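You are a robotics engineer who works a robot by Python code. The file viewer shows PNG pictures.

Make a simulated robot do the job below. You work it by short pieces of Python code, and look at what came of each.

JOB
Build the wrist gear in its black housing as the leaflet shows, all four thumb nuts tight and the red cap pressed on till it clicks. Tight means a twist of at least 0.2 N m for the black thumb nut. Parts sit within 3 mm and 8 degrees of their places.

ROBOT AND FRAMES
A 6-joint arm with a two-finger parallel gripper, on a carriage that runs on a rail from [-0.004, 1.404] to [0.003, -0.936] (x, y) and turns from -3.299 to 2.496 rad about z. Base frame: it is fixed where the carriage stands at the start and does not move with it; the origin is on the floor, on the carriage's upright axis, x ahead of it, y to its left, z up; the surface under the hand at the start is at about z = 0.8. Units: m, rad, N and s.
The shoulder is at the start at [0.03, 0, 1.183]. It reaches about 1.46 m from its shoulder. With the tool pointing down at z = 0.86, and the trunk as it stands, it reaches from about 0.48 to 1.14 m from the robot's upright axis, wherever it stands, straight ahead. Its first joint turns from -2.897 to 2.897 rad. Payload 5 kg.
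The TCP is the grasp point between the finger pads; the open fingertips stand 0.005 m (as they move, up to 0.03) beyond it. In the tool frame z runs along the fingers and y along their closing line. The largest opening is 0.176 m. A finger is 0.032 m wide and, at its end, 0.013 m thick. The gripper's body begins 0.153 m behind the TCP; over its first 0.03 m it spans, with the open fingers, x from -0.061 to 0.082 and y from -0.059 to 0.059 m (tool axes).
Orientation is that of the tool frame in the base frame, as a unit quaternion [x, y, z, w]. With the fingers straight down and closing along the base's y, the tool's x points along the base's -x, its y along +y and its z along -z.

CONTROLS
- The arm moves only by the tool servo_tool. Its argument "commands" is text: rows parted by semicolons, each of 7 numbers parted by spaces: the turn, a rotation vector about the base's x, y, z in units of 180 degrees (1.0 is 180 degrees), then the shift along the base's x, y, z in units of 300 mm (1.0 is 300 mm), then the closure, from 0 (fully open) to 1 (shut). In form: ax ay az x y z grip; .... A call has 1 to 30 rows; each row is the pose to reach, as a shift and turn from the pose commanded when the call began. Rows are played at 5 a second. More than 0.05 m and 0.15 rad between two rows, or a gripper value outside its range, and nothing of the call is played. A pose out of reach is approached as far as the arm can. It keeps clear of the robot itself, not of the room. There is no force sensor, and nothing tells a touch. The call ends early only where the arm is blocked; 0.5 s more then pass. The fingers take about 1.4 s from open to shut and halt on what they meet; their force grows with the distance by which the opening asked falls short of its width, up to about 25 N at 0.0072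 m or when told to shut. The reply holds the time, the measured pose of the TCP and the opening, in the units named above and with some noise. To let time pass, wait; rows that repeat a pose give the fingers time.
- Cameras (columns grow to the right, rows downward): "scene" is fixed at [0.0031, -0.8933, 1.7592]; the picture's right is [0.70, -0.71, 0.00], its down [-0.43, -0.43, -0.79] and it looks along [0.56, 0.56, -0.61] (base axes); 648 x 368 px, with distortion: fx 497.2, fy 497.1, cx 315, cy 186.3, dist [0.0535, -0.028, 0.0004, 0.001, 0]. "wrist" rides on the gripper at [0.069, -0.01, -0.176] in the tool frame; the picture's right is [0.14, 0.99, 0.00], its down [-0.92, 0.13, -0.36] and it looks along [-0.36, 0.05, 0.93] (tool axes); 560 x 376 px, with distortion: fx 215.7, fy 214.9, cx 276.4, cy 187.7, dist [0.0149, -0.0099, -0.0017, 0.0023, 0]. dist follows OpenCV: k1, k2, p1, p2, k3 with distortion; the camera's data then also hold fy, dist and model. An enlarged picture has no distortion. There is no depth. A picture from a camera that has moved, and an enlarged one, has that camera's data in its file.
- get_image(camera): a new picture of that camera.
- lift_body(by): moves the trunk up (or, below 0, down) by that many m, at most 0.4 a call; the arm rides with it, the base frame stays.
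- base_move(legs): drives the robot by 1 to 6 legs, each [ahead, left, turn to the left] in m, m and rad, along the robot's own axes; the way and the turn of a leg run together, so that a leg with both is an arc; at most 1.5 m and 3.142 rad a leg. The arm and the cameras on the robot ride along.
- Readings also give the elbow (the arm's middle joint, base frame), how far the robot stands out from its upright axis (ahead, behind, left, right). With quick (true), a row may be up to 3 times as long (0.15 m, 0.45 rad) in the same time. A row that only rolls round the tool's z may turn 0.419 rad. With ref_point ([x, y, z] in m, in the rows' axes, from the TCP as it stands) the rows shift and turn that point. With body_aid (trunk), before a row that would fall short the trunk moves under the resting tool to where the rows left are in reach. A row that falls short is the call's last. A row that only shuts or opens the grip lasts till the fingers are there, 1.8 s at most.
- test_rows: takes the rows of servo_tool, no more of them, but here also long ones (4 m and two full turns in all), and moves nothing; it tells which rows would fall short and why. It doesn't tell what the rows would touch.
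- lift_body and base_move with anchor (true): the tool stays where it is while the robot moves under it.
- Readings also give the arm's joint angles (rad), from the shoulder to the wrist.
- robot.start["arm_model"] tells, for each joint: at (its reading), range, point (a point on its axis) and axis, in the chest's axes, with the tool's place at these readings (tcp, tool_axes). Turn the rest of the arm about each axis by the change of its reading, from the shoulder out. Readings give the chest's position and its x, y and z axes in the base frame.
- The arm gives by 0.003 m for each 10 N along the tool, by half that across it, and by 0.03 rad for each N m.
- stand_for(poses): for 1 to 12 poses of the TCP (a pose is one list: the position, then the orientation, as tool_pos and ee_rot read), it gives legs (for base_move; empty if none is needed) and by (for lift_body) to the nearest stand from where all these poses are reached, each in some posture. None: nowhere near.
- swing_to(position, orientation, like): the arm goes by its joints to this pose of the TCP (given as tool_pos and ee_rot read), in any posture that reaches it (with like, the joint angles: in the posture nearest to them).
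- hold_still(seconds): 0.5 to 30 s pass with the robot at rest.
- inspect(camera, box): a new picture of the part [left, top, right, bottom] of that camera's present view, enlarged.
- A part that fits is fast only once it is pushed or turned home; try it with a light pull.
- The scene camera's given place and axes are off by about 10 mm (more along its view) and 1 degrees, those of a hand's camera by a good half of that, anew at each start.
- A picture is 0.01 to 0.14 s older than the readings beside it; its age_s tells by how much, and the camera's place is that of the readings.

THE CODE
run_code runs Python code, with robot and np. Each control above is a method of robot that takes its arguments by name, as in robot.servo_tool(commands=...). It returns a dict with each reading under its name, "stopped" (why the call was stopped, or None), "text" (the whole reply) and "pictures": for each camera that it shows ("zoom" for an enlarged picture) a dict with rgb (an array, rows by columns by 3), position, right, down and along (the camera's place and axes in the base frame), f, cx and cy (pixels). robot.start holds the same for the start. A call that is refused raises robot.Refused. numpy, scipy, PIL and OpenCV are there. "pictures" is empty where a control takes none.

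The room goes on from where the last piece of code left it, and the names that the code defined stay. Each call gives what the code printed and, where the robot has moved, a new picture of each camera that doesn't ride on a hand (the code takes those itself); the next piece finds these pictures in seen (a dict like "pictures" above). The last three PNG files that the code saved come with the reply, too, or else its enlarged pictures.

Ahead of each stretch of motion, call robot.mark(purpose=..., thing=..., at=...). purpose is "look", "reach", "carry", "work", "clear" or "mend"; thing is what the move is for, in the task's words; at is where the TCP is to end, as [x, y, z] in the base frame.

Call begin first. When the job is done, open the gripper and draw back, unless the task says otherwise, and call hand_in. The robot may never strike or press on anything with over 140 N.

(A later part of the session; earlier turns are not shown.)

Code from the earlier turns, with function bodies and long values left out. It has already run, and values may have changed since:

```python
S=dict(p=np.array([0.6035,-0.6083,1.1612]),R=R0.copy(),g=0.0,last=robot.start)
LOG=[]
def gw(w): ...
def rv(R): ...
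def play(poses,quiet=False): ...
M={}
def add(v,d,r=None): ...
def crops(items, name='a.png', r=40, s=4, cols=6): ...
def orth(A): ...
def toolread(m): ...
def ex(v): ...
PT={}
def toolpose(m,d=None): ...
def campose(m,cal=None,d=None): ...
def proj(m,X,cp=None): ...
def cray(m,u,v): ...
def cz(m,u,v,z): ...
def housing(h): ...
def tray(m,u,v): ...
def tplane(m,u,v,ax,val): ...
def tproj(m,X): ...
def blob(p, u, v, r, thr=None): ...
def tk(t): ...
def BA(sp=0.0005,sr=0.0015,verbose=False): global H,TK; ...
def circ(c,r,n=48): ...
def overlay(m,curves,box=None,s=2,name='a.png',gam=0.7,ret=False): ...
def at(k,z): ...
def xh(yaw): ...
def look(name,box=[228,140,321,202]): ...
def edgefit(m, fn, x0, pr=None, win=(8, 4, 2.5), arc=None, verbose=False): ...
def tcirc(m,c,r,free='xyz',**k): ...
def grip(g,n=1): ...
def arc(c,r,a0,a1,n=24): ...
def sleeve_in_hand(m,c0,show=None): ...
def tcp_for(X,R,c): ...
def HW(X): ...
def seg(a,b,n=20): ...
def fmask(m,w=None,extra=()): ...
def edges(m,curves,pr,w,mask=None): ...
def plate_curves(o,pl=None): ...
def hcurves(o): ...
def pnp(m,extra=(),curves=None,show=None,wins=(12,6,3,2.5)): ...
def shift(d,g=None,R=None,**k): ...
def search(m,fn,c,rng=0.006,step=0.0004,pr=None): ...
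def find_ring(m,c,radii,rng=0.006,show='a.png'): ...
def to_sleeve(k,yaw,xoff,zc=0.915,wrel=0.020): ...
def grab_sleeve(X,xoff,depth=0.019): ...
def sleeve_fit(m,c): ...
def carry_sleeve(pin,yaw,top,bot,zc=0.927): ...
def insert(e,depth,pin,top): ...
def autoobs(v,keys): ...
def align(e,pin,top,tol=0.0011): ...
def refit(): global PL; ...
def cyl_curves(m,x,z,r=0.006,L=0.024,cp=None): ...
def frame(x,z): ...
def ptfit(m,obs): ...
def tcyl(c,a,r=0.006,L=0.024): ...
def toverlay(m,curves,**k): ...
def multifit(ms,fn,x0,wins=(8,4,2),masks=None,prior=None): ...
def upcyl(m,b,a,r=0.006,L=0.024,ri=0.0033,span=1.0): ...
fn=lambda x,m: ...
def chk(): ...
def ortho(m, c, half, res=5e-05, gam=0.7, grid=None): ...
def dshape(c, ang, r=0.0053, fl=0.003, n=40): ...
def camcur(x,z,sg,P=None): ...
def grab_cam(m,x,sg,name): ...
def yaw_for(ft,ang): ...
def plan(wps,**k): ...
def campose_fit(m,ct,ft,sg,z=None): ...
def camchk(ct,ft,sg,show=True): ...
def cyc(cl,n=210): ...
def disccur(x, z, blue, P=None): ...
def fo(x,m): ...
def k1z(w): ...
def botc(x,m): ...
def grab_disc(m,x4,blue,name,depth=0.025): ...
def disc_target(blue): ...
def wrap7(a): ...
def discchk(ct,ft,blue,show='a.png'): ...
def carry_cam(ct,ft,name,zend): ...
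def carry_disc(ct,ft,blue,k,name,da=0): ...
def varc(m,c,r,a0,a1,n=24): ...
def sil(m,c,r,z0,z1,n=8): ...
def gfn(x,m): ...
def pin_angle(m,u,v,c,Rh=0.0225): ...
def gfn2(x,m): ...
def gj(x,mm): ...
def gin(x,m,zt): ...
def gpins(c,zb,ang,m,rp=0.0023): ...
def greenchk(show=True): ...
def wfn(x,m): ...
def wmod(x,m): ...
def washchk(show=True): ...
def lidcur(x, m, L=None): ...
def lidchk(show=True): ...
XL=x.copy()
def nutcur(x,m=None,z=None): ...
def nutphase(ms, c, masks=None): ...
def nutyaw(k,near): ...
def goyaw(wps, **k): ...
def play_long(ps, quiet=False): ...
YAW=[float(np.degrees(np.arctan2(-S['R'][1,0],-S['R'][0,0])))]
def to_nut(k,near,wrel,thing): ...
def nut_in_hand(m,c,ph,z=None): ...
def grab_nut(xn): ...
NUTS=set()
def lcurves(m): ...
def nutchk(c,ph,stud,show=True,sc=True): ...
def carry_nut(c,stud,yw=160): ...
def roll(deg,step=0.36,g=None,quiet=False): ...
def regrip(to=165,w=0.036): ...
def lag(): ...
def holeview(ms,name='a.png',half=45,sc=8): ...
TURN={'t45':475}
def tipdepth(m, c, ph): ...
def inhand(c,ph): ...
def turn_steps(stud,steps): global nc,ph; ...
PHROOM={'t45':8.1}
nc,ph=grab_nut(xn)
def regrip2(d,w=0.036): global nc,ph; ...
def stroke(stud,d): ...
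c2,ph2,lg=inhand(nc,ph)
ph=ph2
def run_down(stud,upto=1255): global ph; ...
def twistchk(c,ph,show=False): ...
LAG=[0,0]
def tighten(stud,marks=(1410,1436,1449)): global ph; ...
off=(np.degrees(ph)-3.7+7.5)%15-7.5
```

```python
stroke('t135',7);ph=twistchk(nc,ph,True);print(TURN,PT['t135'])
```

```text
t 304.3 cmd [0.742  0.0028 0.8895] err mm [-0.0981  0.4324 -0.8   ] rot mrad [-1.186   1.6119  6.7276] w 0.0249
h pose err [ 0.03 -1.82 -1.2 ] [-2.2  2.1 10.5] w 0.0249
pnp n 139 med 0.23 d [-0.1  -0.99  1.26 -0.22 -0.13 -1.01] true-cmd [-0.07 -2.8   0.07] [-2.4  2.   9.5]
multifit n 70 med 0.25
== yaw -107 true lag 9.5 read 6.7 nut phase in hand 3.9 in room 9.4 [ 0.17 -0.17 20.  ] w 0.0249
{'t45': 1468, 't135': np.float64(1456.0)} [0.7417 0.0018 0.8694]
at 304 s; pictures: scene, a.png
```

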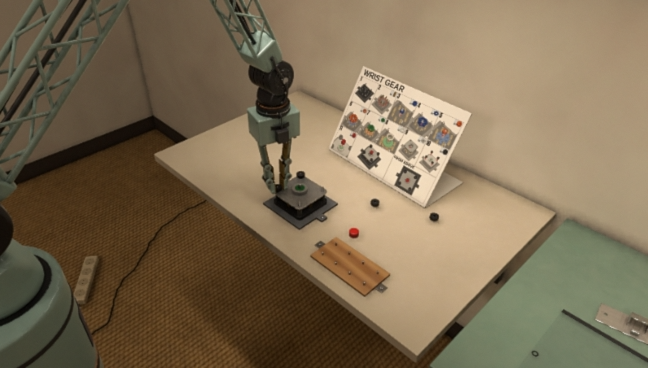

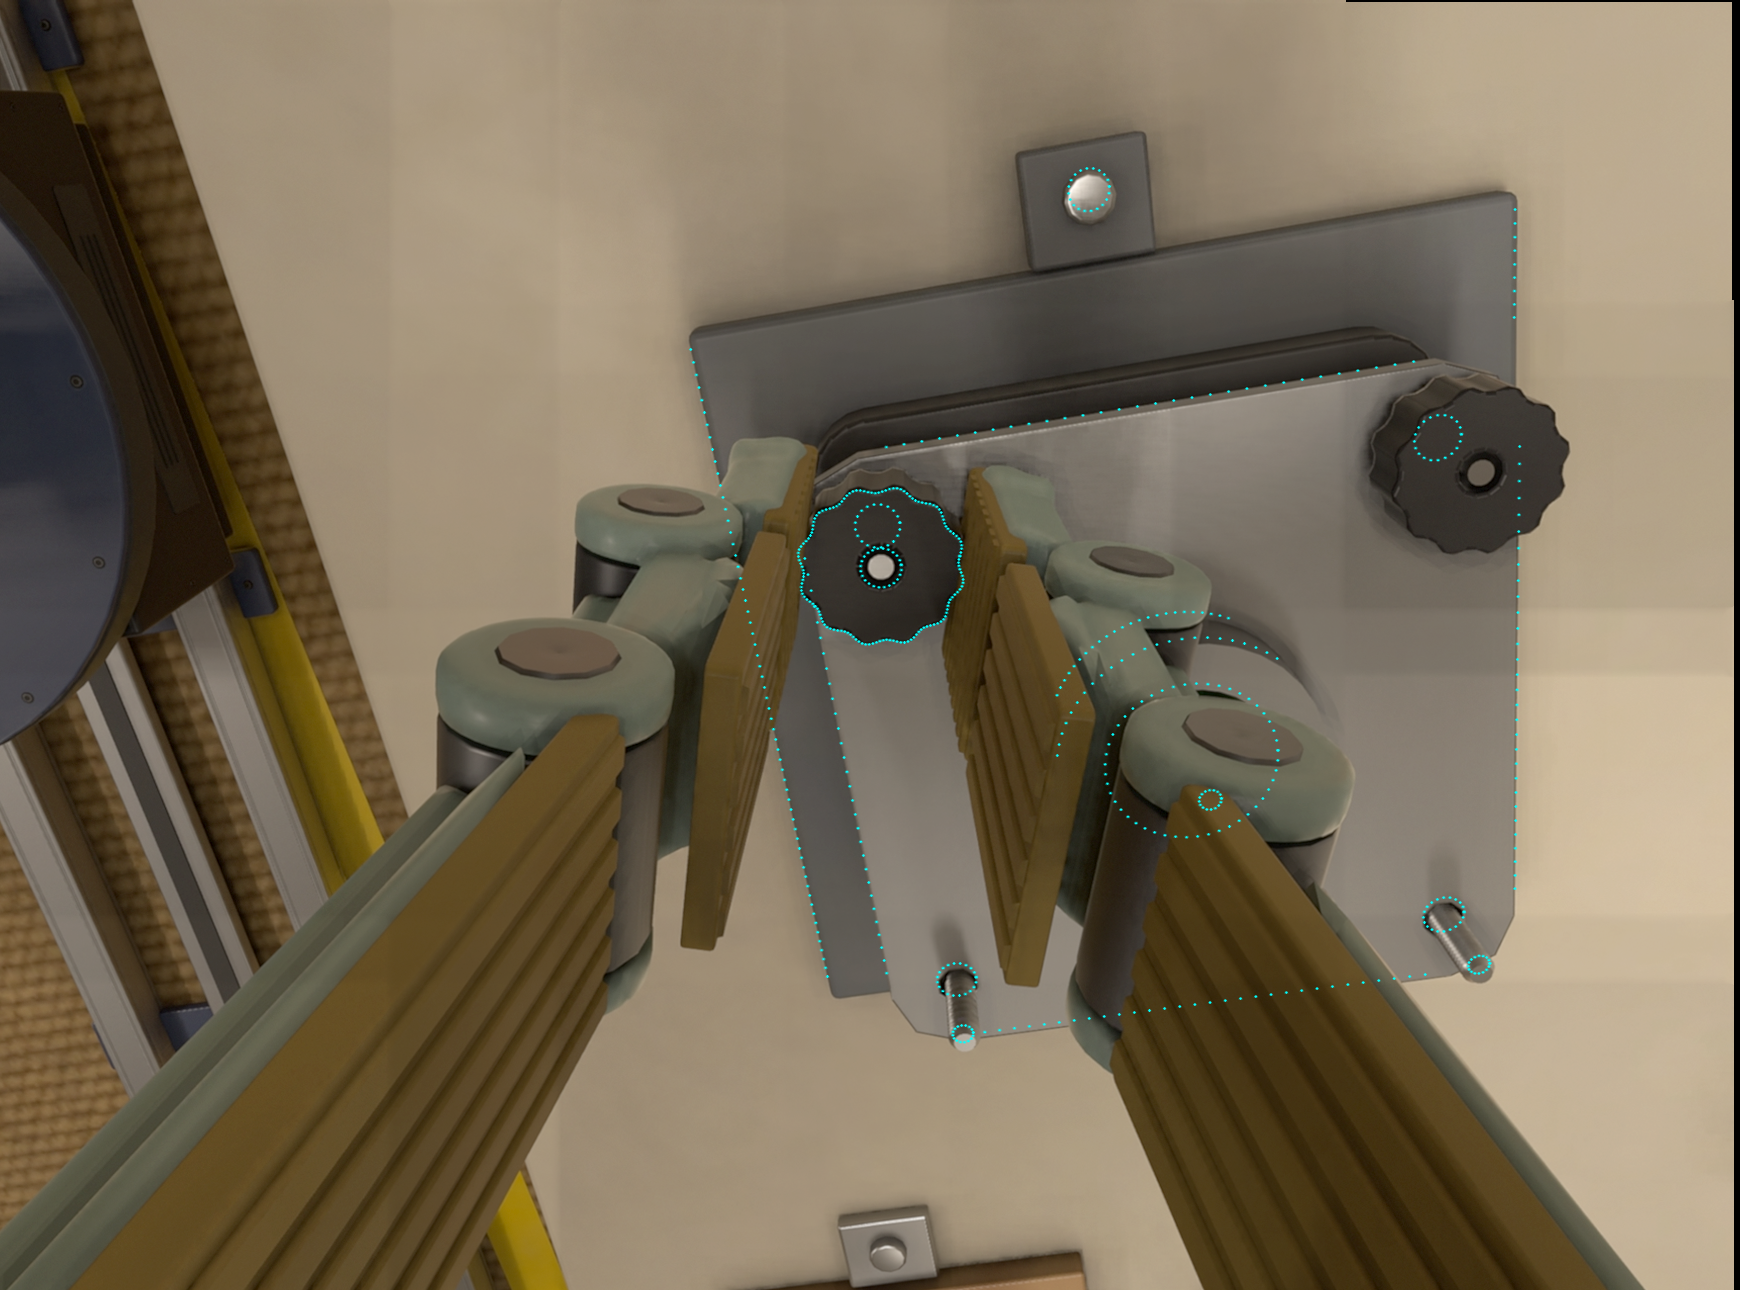

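```python
stroke('t135',5);ph=twistchk(nc,ph,False);l0=LAG[0]
if l0>9:
    robot.mark(purpose='clear',thing='black thumb nut',at=S['p'].tolist())
    play([(S['p'],S['R'],gw(0.038))]);ph=twistchk(nc,ph,False);print('spring-back %.1f mrad -> %.2f N m'%(l0-LAG[0],(l0-LAG[0])/30));PHROOM['t135']=LAG[1]
holeview([M['h']])
```

```text
t 304.7 cmd [0.742  0.0028 0.8895] err mm [-0.1981  0.4324 -0.8   ] rot mrad [ 1.1134 -1.6604  6.8022] w 0.0249
h pose err [-0.45 -1.39 -1.55] [ 0.2  2.4 10.9] w 0.0249
pnp n 134 med 0.21 d [ 0.32 -1.54  1.15 -0.45  0.01 -0.24] true-cmd [-0.13 -2.94 -0.4 ] [-0.3  2.4 10.6]
multifit n 67 med 0.30
== yaw -112 true lag 10.6 read 6.8 nut phase in hand 3.6 in room 4.7 [ 0.18 -0.2  20.  ] w 0.0249
at 305 s; pictures: scene, a.png
```

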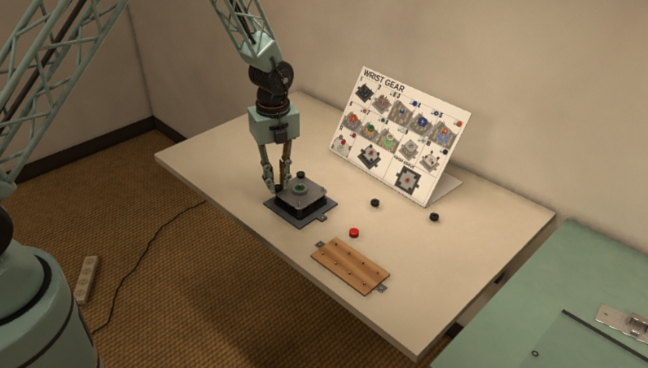

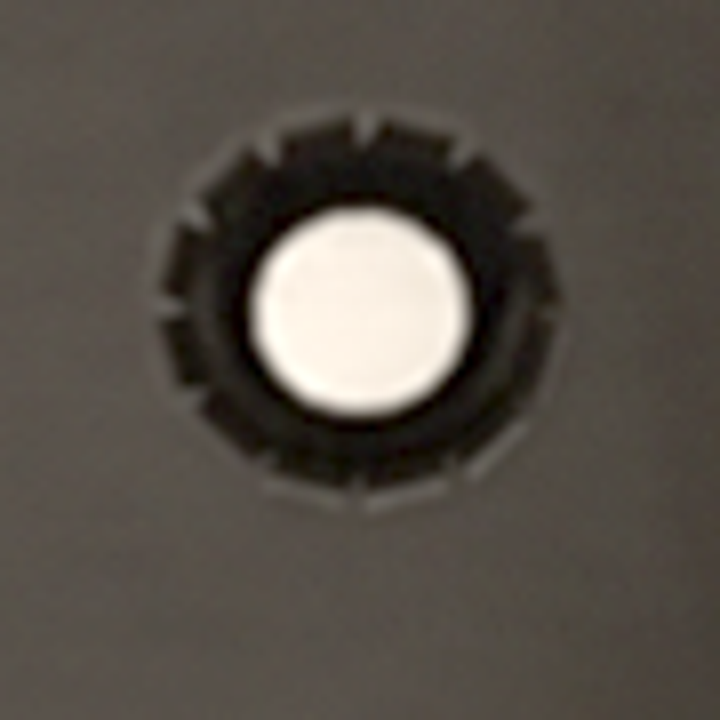

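```python
robot.mark(purpose='work',thing='black thumb nut',at=S['p'].tolist())
stroke('t135',10);ph=twistchk(nc,ph,False)
holeview([M['h']])
# wrist-roll error at rest after free clockwise / anticlockwise rolls
for l in LOG[-22:]: print(np.round(l[6],1),l[2].__round__(2),(rv(l[4]@l[1].T)*1e3).round(1)[2],l[5],np.round(l[7],3))
```

```text
t 305.3 cmd [0.742  0.0028 0.8895] err mm [-0.0981  0.4324 -0.8   ] rot mrad [-0.1779  4.4697 15.2951] w 0.0252
h pose err [-1.13 -0.91 -1.26] [-1.8  3.5 15.5] w 0.0252
pnp n 175 med 0.24 d [ 1.06 -0.52  1.81 -0.28 -0.73  0.26] true-cmd [-0.06 -1.43  0.56] [-2.1  2.8 15.8]
multifit n 86 med 0.37
== yaw -122 true lag 15.8 read 15.3 nut phase in hand 2.7 in room 25.9 [ 0.13 -0.18 20.  ] w 0.0252
270.3 0.8 -3.3 0.0356 [-0.005  0.745  0.     1.963  0.     0.436  2.8  ]
272.8 0.8 3.8 0.0362 [-0.003  0.744  0.     1.963  0.007  0.433 -0.236]
274.6 0.8 4.0 0.0356 [-0.005  0.745  0.     1.963 -0.003  0.435 -2.442]
275.4 1.0 2.2 0.0247 [-0.005  0.745  0.     1.965 -0.002  0.433 -2.443]
278.5 1.0 -2.3 0.0247 [-0.005  0.745  0.     1.963 -0.002  0.433  0.585]
280.5 1.0 -1.3 0.0247 [-0.003  0.745  0.     1.963  0.002  0.435  2.796]
281.9 0.8 -1.3 0.0362 [-0.003  0.745  0.     1.962  0.002  0.436  2.796]
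284.2 0.8 6.3 0.0362 [-0.005  0.744  0.     1.967  0.002  0.428 -0.157]
286.5 0.8 4.7 0.0362 [-0.005  0.745  0.     1.962 -0.003  0.438 -2.7  ]
287.3 1.0 6.7 0.0252 [-0.005  0.745  0.     1.962 -0.002  0.436 -2.704]
290.2 1.0 -1.8 0.025 [-0.005  0.745  0.     1.963 -0.005  0.433  0.25 ]
292.8 1.0 -3.3 0.025 [-0.005  0.747  0.     1.962 -0.003  0.436  2.805]
294.3 0.8 -3.3 0.0363 [-0.002  0.745  0.     1.965  0.01   0.431  2.789]
296.7 0.8 1.6 0.0363 [-0.003  0.745  0.     1.962  0.     0.436 -0.148]
298.4 0.8 5.3 0.0363 [-0.005  0.745  0.     1.963 -0.007  0.435 -1.908]
299.1 1.0 5.3 0.0253 [-0.007  0.745  0.     1.963 -0.009  0.436 -1.908]
302.2 1.0 -0.5 0.0249 [-0.005  0.745  0.     1.965 -0.003  0.433  1.079]
303.2 1.0 1.1 0.0249 [-0.005  0.745  0.     1.963 -0.002  0.433  1.531]
303.7 1.0 3.0 0.0249 [-0.005  0.745  0.     1.963 -0.002  0.435  1.751]
304.3 1.0 6.7 0.0249 [-0.005  0.745  0.     1.963 -0.002  0.435  1.871]
304.7 1.0 6.8 0.0249 [-0.005  0.745  0.     1.963 -0.002  0.433  1.957]
305.3 1.0 15.3 0.0252 [-0.005  0.745  0.     1.963  0.     0.436  2.126]
at 305 s; pictures: scene, a.png
```

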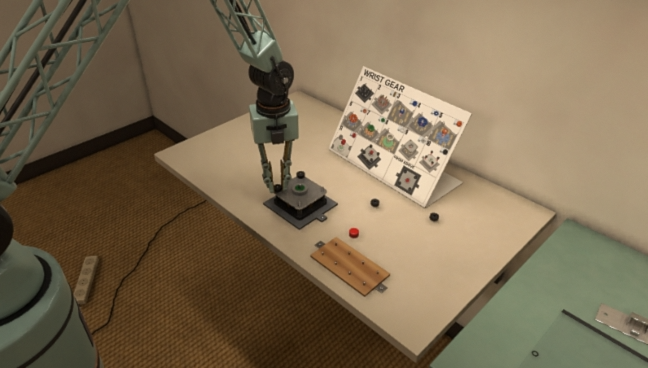

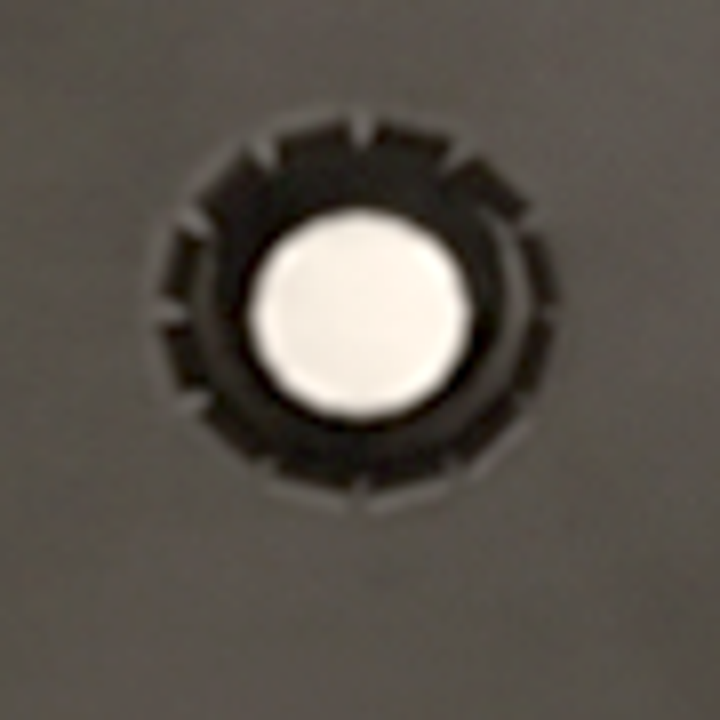

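```python
l0=LAG[0]
robot.mark(purpose='clear',thing='black thumb nut',at=[S['p'][0],S['p'][1],0.915])
play([(S['p'],S['R'],gw(0.038))]);ph=twistchk(nc,ph,False);print('spring-back %.1f mrad'%(l0-LAG[0]));PHROOM['t135']=LAG[1]
T=np.array([0.8352,0.0024,0.889])
robot.mark(purpose='reach',thing='black thumb nut',at=T.tolist())
goyaw([([S['p'][0],S['p'][1],0.918],None,None),([T[0],T[1],0.918],-32.2,None),(T+[0,0,0.016],None,None),(T,None,None)],v=0.12,w=0.7,rad=0.008)
nc=np.array([0,0,0.0195]);ph=np.radians(4.5)
m=look('g',[220,140,335,203]);c2,ph2,x=nut_in_hand(m,nc,ph);print((c2*1e3).round(2),np.degrees(ph2));overlay(m,nutcur(x),None,1.5,'a.png',gam=0.5)
```

```text
t 306.6 cmd [0.742  0.0028 0.8895] err mm [-0.2981 -0.8676 -0.5   ] rot mrad [0.7867 2.7158 0.9202] w 0.0386
h pose err [-1.   -2.48  0.72] [-1.8  2.5  0.9] w 0.0386
pnp n 175 med 0.19 d [ 0.53  0.33  0.74 -0.14 -0.48  0.24] true-cmd [-0.47 -2.16  1.46] [-1.9  2.   1.1]
multifit n 141 med 0.44
== yaw -122 true lag 1.1 read 0.9 nut phase in hand 2.1 in room 25.6 [ 1.33 -0.34 20.  ] w 0.0386
spring-back 14.5 mrad
t 310.1 cmd [0.8352 0.0024 0.889 ] err mm [ 0.2  0.4 -0.6] rot mrad [-2.4776 -1.3677 -1.7501] w 0.0386
g pose err [ 2.03 -1.95 -1.39] [-5.4 -2.   1.3] w 0.0386
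multifit n 157 med 0.50
[ 1.65  0.27 19.49] -10.331845446130417
at 310 s; pictures: scene, a.png
```

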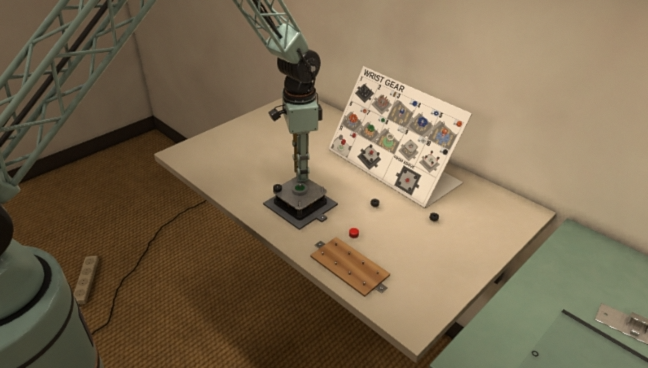

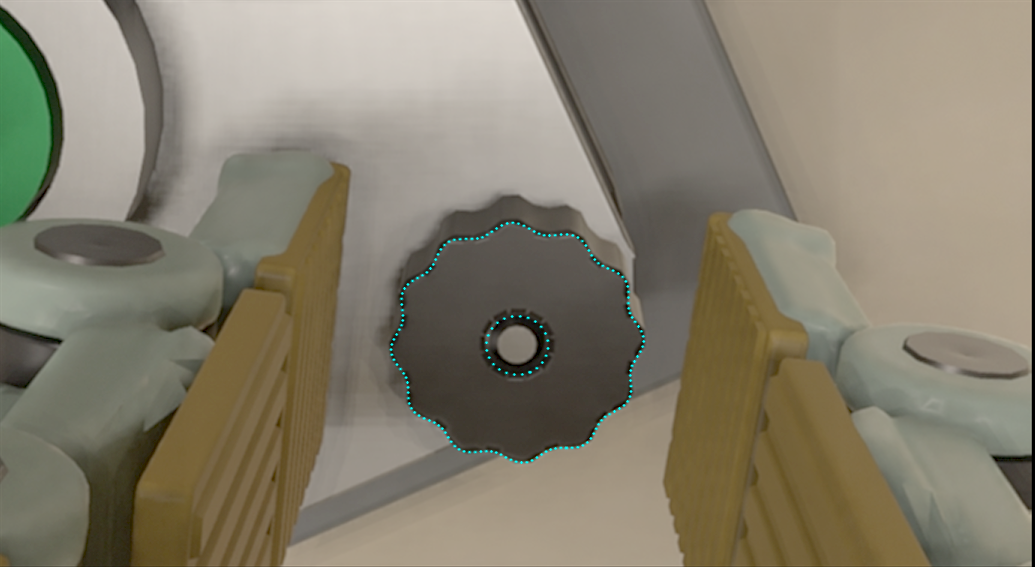

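```python
p,R=toolpose(m);ph=ph2
robot.mark(purpose='work',thing='black thumb nut',at=S['p'].tolist())
d=R@np.array([c2[0]*0.8,c2[1]*0.5,0]);d[2]=0
play([(S['p']+d,S['R'],S['g']),(S['p']+d,S['R'],1.0)])
ph=twistchk(nc,ph,False)
stroke('t45',11);ph=twistchk(nc,ph,False)
holeview([M['h']])
```

```text
t 310.9 cmd [0.8342 0.0032 0.889 ] err mm [-0.453  0.584 -0.8  ] rot mrad [-1.1099 -3.8453 -1.7501] w 0.0251
h pose err [0.54 0.65 1.28] [-3.5 -3.9 -0.5] w 0.0251
pnp n 263 med 0.46 d [-0.1  -1.17 -0.96 -1.03  0.23 -0.18] true-cmd [ 0.44 -0.52  0.32] [-4.5 -3.6 -0.7]
multifit n 99 med 0.27
== yaw -32 true lag -0.7 read -1.8 nut phase in hand 19.7 in room 8.0 [-0.89 -0.14 19.51] w 0.0251
t 311.6 cmd [0.8342 0.0032 0.889 ] err mm [-0.453  0.784 -0.8  ] rot mrad [-3.3326 -2.9834 13.0282] w 0.025
h pose err [ 1.06 -0.65 -1.15] [-4.3 -4.3 13.6] w 0.025
pnp n 240 med 0.37 d [-0.64  0.18  1.31 -0.25  0.32  0.49] true-cmd [ 0.42 -0.47  0.17] [-4.6 -4.  14.1]
multifit n 100 med 0.28
== yaw -43 true lag 14.1 read 13.0 nut phase in hand 18.9 in room 28.7 [-1.   -0.1  19.51] w 0.025
at 312 s; pictures: scene, a.png
```

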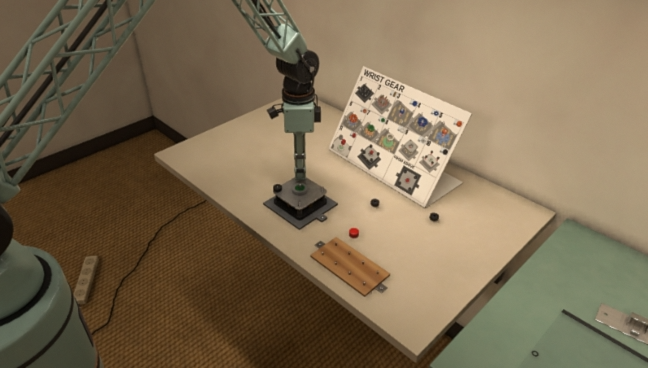

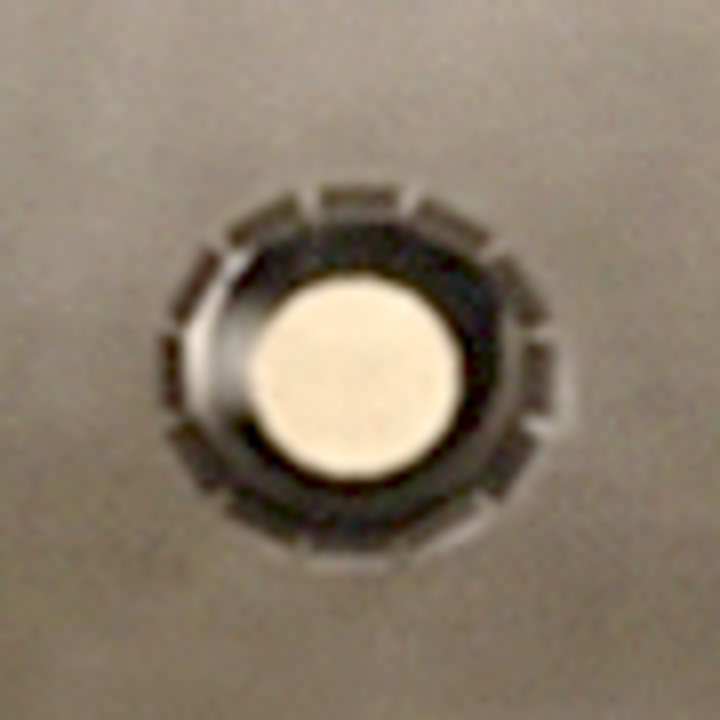

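```python
stroke('t45',4);ph=twistchk(nc,ph,False);PHROOM['t45']=LAG[1]
xn,q=to_nut('nA',55,0.038,'black thumb nut');print(YAW)
```

```text
t 312.2 cmd [0.8342 0.0032 0.889 ] err mm [-0.253  0.684 -0.8  ] rot mrad [-1.6011 -3.6648  7.4476] w 0.0251
h pose err [ 1.41 -0.03 -0.57] [-0.8 -3.2 11.2] w 0.0251
pnp n 249 med 0.44 d [-0.91 -0.51  0.7  -0.36  0.49  0.74] true-cmd [ 0.5  -0.54  0.13] [-1.1 -2.7 12. ]
multifit n 95 med 0.46
== yaw -47 true lag 12.0 read 7.4 nut phase in hand 18.2 in room 25.3 [-0.93 -0.11 19.5 ] w 0.0251
t 317.2 cmd [ 0.9458 -0.2022  0.8586] err mm [ 0.0223  1.3184 -1.2937] rot mrad [-1.7798 -0.9142 -3.8254] w 0.0424
gn pose err [ 0.77  1.73 -1.18] [-2.6 -1.4 -3.4] w 0.0424
multifit n 153 med 0.76
[ 0.9462 -0.2013  0.1632] [0.4061 0.9222] -0.02195952755343025 3.927816935167877
[np.float64(54.37468210595442)]
at 317 s; pictures: scene, a.png
```

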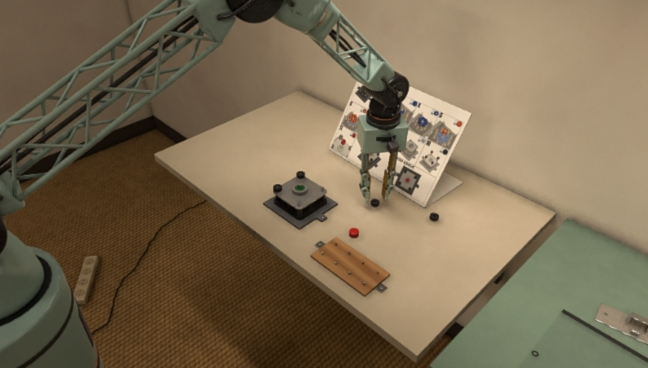

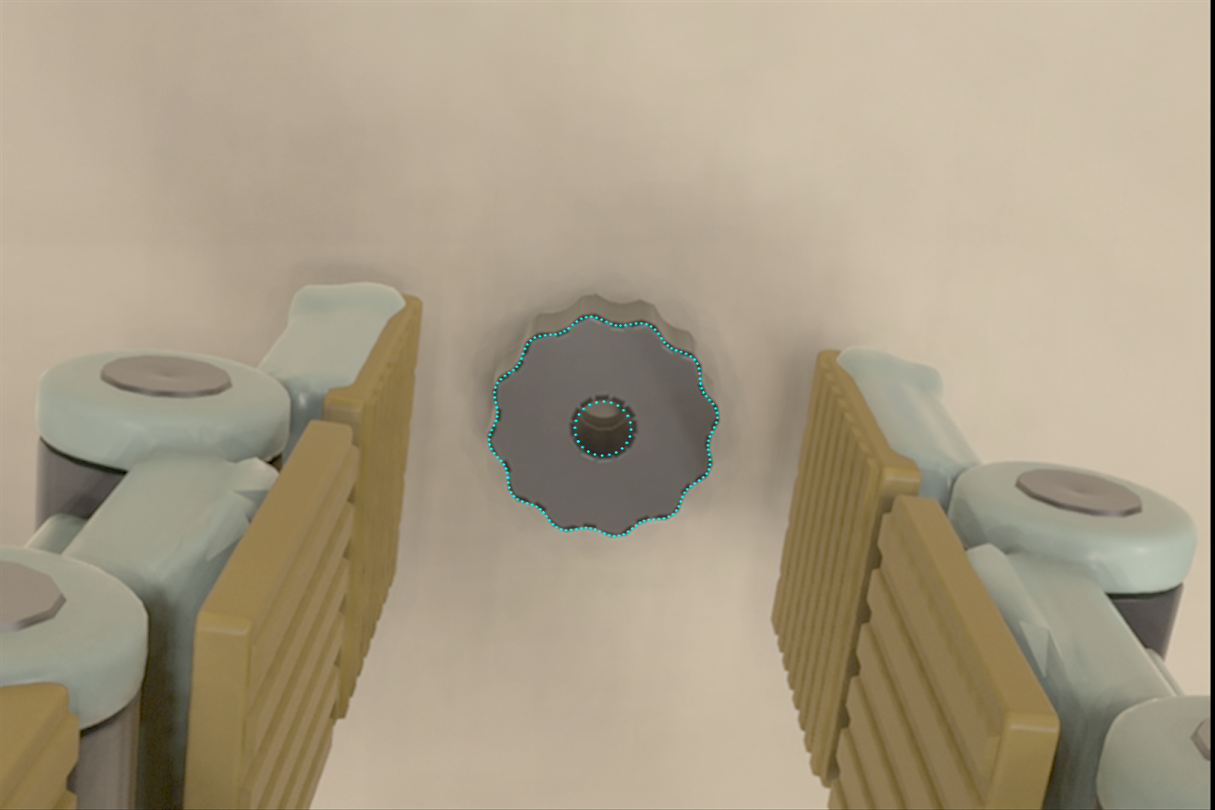

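```python
nc,ph=grab_nut(xn)
print('w',LOG[-1][5])
carry_nut(nc,'t315',yw=154)
e,c2,ph2=nutchk(nc,ph,'t315');print(LOG[-1][7])
```

```text
t 318.4 cmd [ 0.9454 -0.203   0.8358] err mm [-0.4848  1.08   -0.7774] rot mrad [-1.7798 -0.9142 -3.8254] w 0.0362
g pose err [-0.36  0.9  -0.19] [-3.  -1.6 -0.9] w 0.0362
multifit n 150 med 0.49
before closing [-0.5  -0.34 19.  ]
t 319.2 cmd [ 0.9454 -0.203   0.8358] err mm [-0.3848  0.98   -1.1774] rot mrad [-1.7798 -0.9142 -3.8254] w 0.0268
g pose err [-0.26  0.81 -0.59] [-3.  -1.5 -1. ] w 0.0268
multifit n 107 med 0.71
in hand [-0.52 -0.24 19.  ] 14.950454116448526
w 0.0268
t 323.3 cmd [ 0.8351 -0.091   0.9082] err mm [ 0.0592  1.3004 -0.901 ] rot mrad [ 0.8999  3.898  -2.2109] w 0.0268
h pose err [-1.88 -0.07 -1.18] [1.8 5.3 0.6] w 0.0268
pnp n 28 med 0.03 d [-0.    0.28  0.63  0.23 -0.03  0.05] true-cmd [-1.88  0.21 -0.54] [2.  5.3 0.6]
multifit n 109 med 0.55
offset [-2.6   0.67 18.62] in hand [-0.28 -0.26 19.  ] turned in hand 0.0
[0.112, 0.812, 0.0, 1.712, 0.002, 0.621, -2.8]
at 323 s; pictures: scene, c.png, a.png, b.png
```

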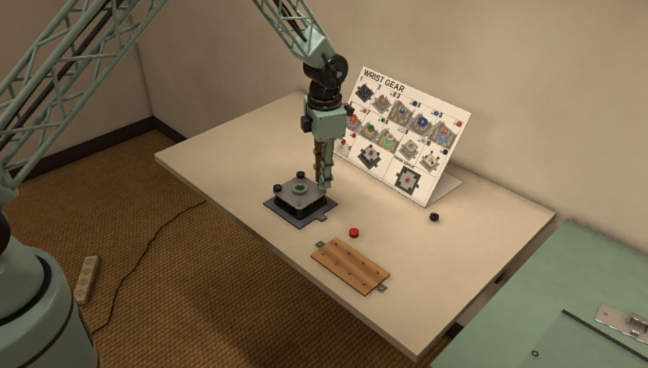

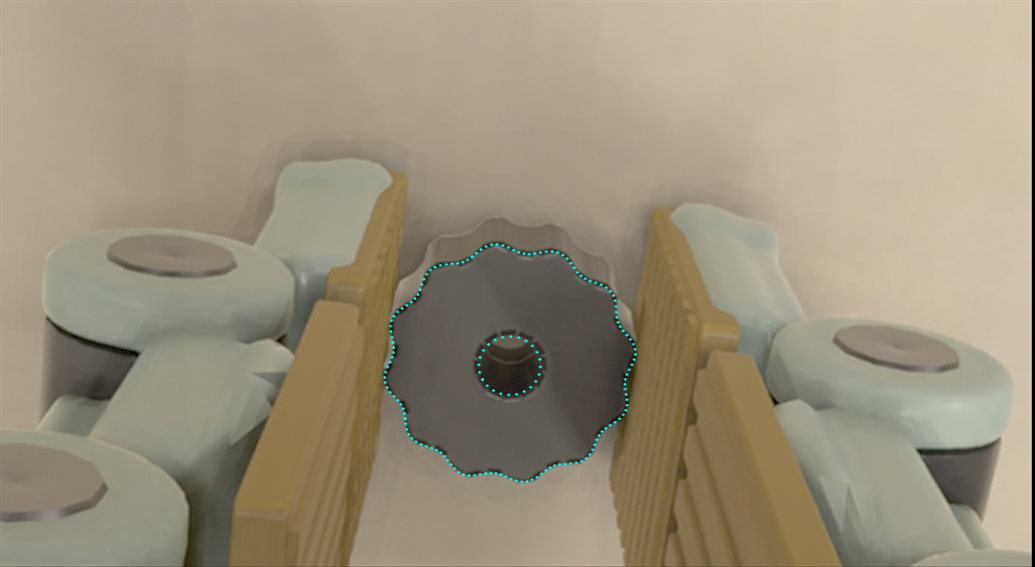

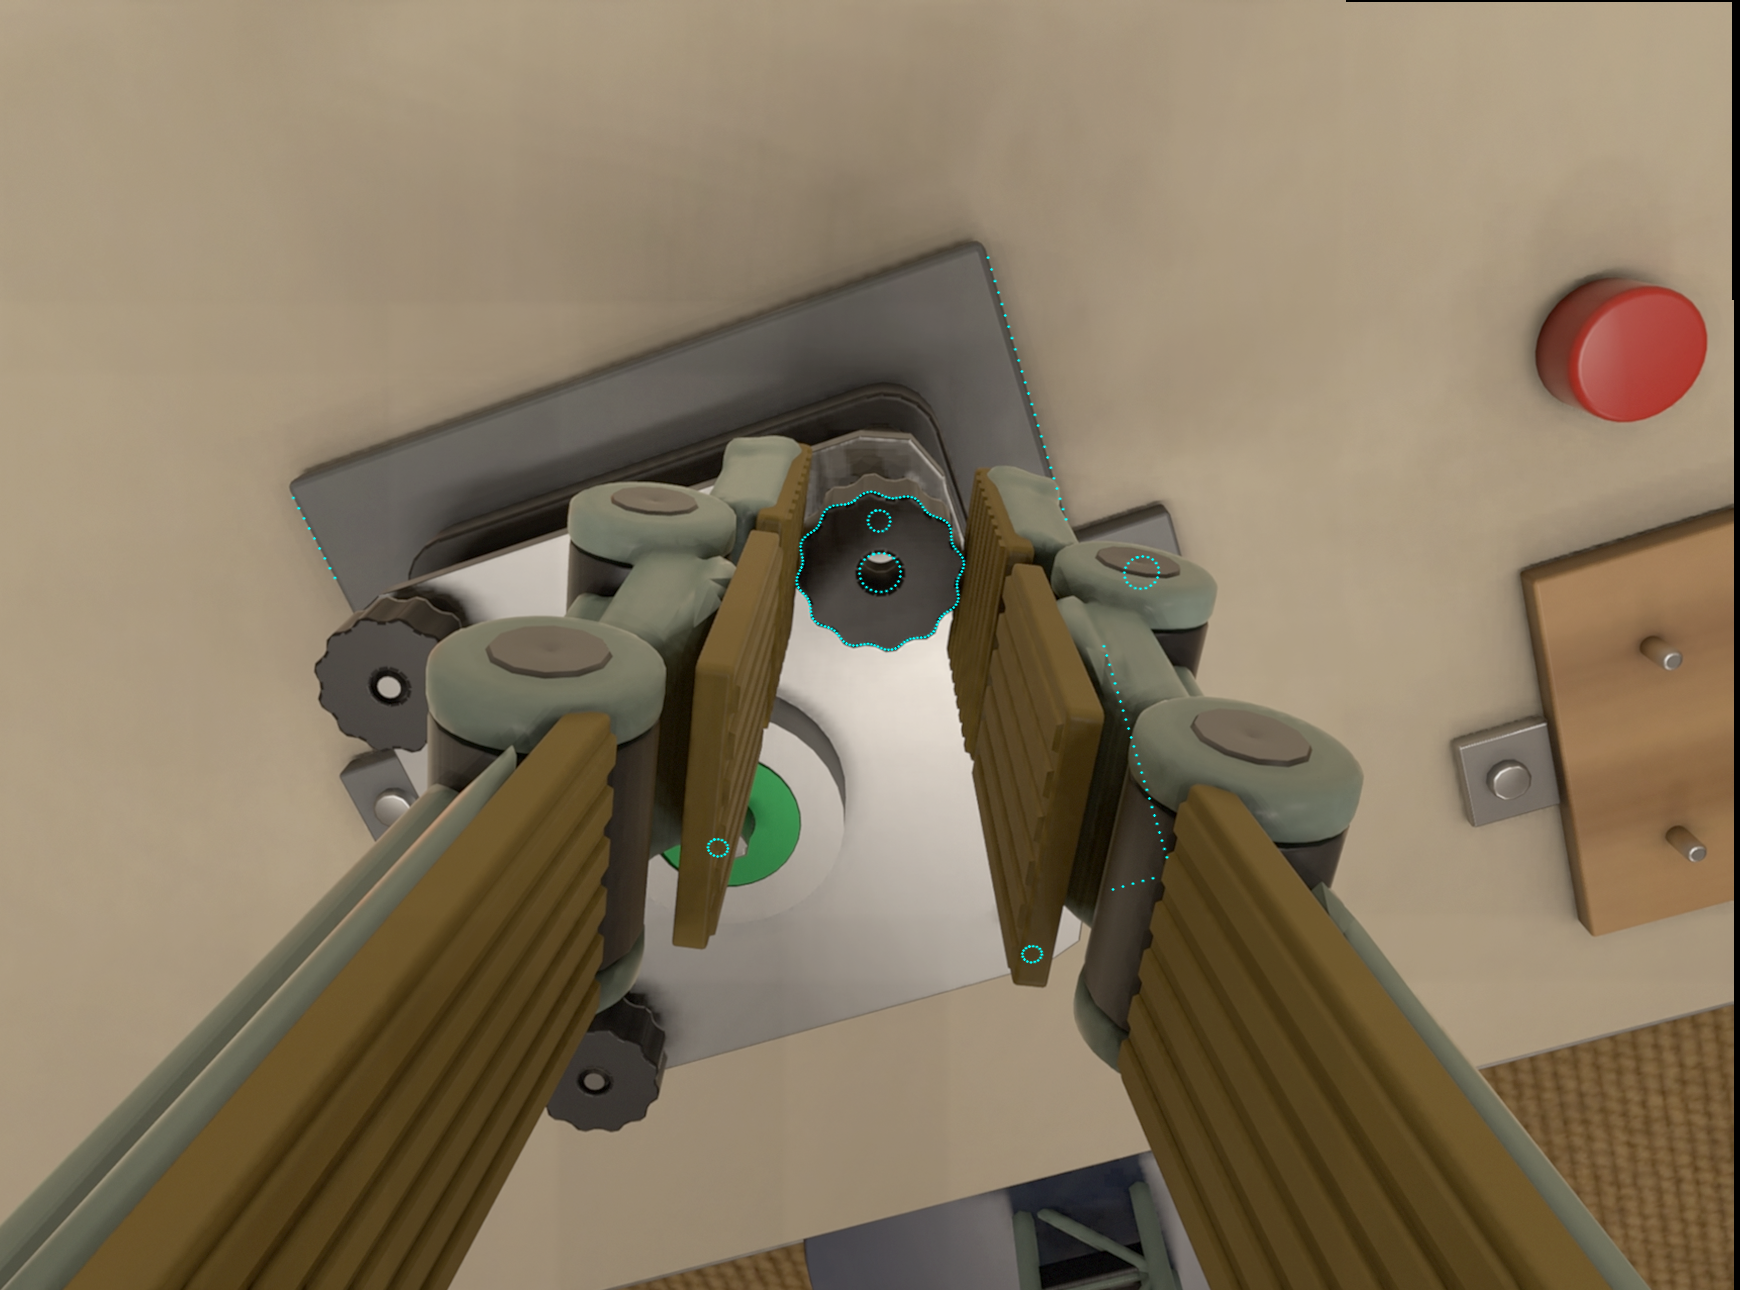

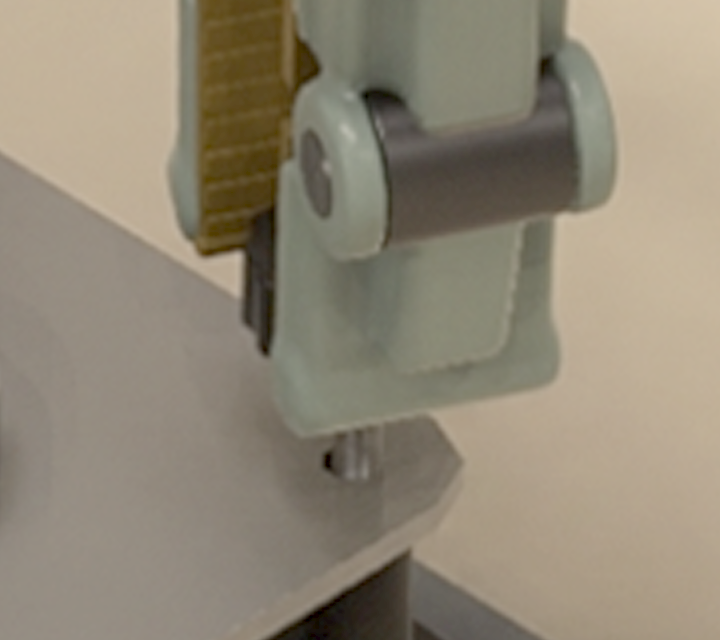

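```python
PHROOM['t135']=25.6;PHROOM['t45']=25.3
def fullcur(m):
    cur=lcurves(m)+lidcur(XL,m)
    for k in PHROOM:
        cur.append(circ(PT[k],0.00205,24));cur.append(nutcur([PT[k][0],PT[k][1],np.radians(PHROOM[k]),PT[k][2]-0.0003])[0][::2])
    return cur
def nutchk2(c,ph,stud,show=False,m=None):
    if m is None: m=look('h',[130,85,420,300])
    cur=fullcur(m);ex=[circ(c+[0,0,h],0.015) for h in (0,0.016)];p,R=pnp(m,extra=ex,curves=cur);p,R=pnp(m,extra=ex,curves=cur)
    c2,ph2,x=nut_in_hand(m,c,ph);e=np.r_[x[:2]+(R@[0,0,0.016])[:2]*0.5-PT[stud][:2],x[3]-0.0158-XL[2]]
    print('offset',(e*1e3).round(2),'in hand',(c2*1e3).round(2),'turned in hand %.1f'%np.degrees(ph2-ph))
    if show: overlay(m,cur+nutcur(x),None,1,'a.png')
    return e,c2,ph2
e,c2,ph2=nutchk2(nc,ph,'t315',True,M['h']);M['cap0']=M['h']
holeview([M['h']],'b.png')
```

```text
pnp n 100 med 0.47 d [ 1.1   0.11  0.39  1.19 -0.18  0.47] true-cmd [-0.78  0.05 -0.79] [3.  5.1 1. ]
pnp n 100 med 0.47 d [ 1.1   0.11  0.39  1.19 -0.18  0.47] true-cmd [-0.78  0.05 -0.79] [3.  5.1 1. ]
multifit n 109 med 0.53
offset [-1.49  0.53 18.38] in hand [-0.28 -0.26 19.  ] turned in hand 0.0
at 323 s; pictures: a.png, b.png
```

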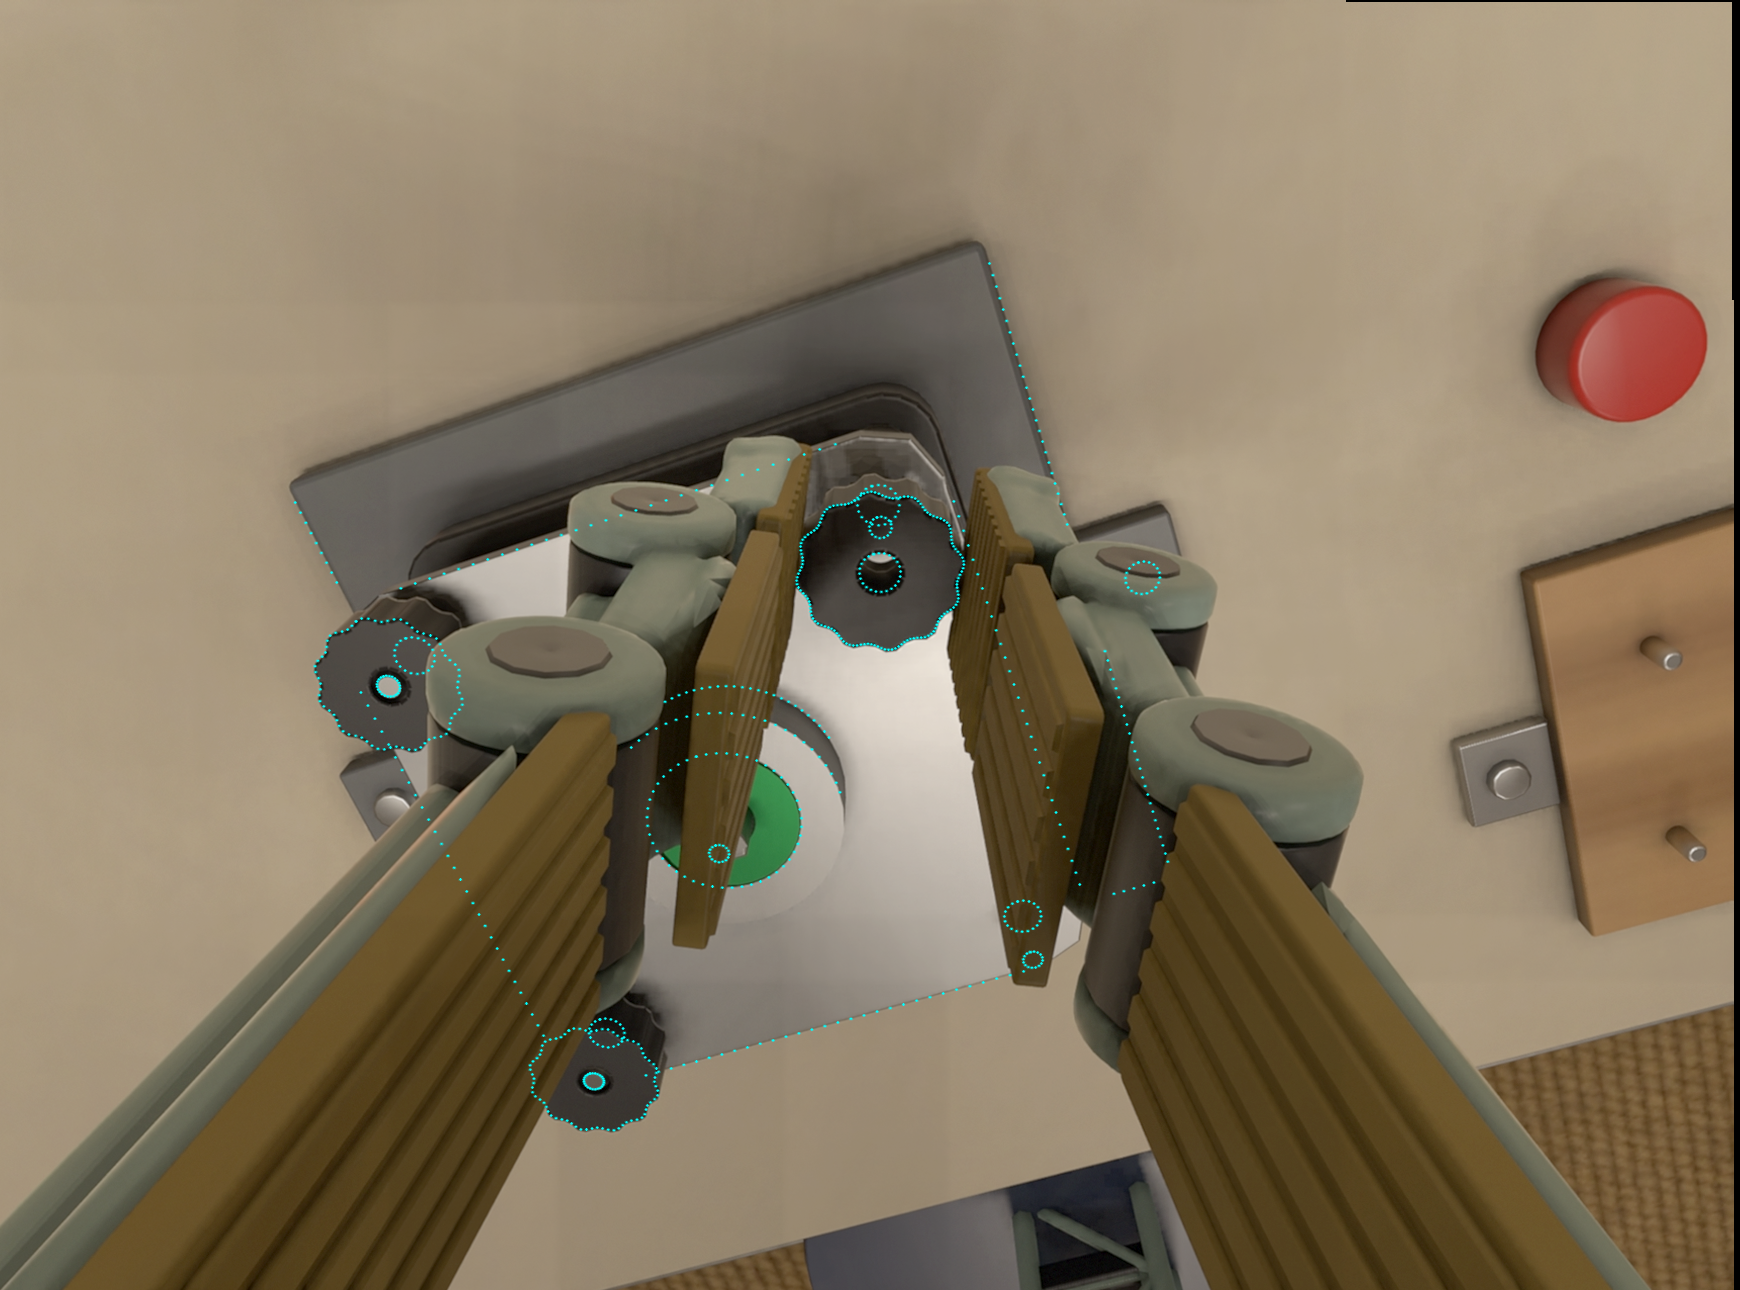

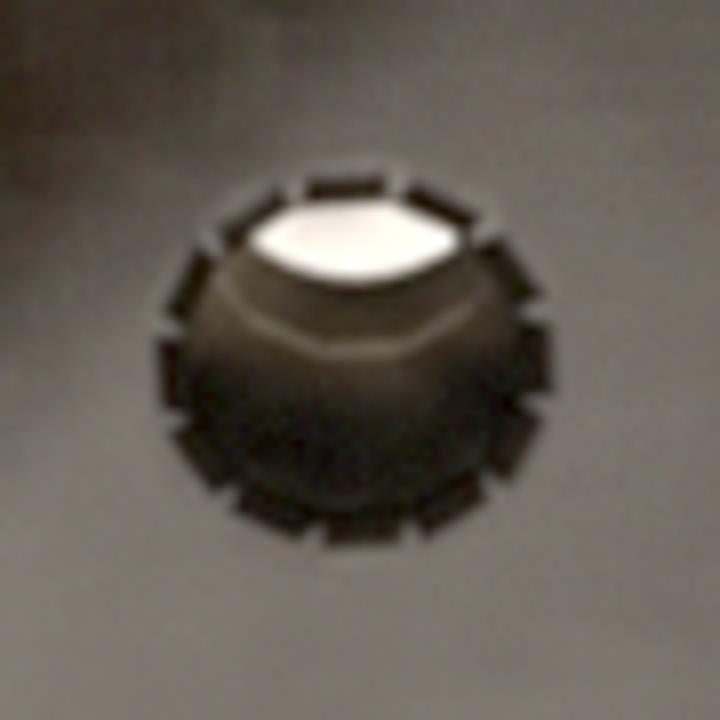

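```python
def seat_nut(stud,e):
    shift([-e[0]*0.7,-e[1]*0.7,0.0161-e[2]],v=0.02)
    e,c2,ph2=nutchk2(nc,ph,stud)
    if np.linalg.norm(e[:2])>0.0012: return e,False
    shift([-e[0]*0.6,-e[1]*0.6,-0.007],v=0.02)
    e,c2,ph2=nutchk2(nc,ph,stud);M['h0']=M['h']
    if e[2]>0.0115 or np.linalg.norm(e[:2])>0.001: return e,False
    shift([-e[0]*0.5,-e[1]*0.5,XL[2]+0.0158+nc[2]+0.0008-S['p'][2]],v=0.02)
    e,c2,ph2=nutchk2(nc,ph,stud)
    return e,True
e,ok=seat_nut('t315',e);print(ok)
holeview([M['h0'],M['h']])
```

```text
t 324.0 cmd [ 0.8362 -0.0914  0.9059] err mm [-0.2857  0.174  -0.6251] rot mrad [ 1.3499  5.8469 -2.2109] w 0.0268
h pose err [-1.86 -1.36 -1.49] [2.5 6.6 0.3] w 0.0268
pnp n 94 med 0.37 d [ 1.   -0.31  0.28  1.03 -0.25  0.47] true-cmd [-0.86 -1.67 -1.22] [3.5 6.4 0.7]
pnp n 94 med 0.37 d [ 1.   -0.31  0.28  1.03 -0.25  0.47] true-cmd [-0.86 -1.67 -1.22] [3.5 6.4 0.7]
multifit n 111 med 0.66
offset [-0.56 -1.54 15.67] in hand [-0.29 -0.26 19.  ] turned in hand 0.1
False
at 324 s; pictures: scene, a.png
```

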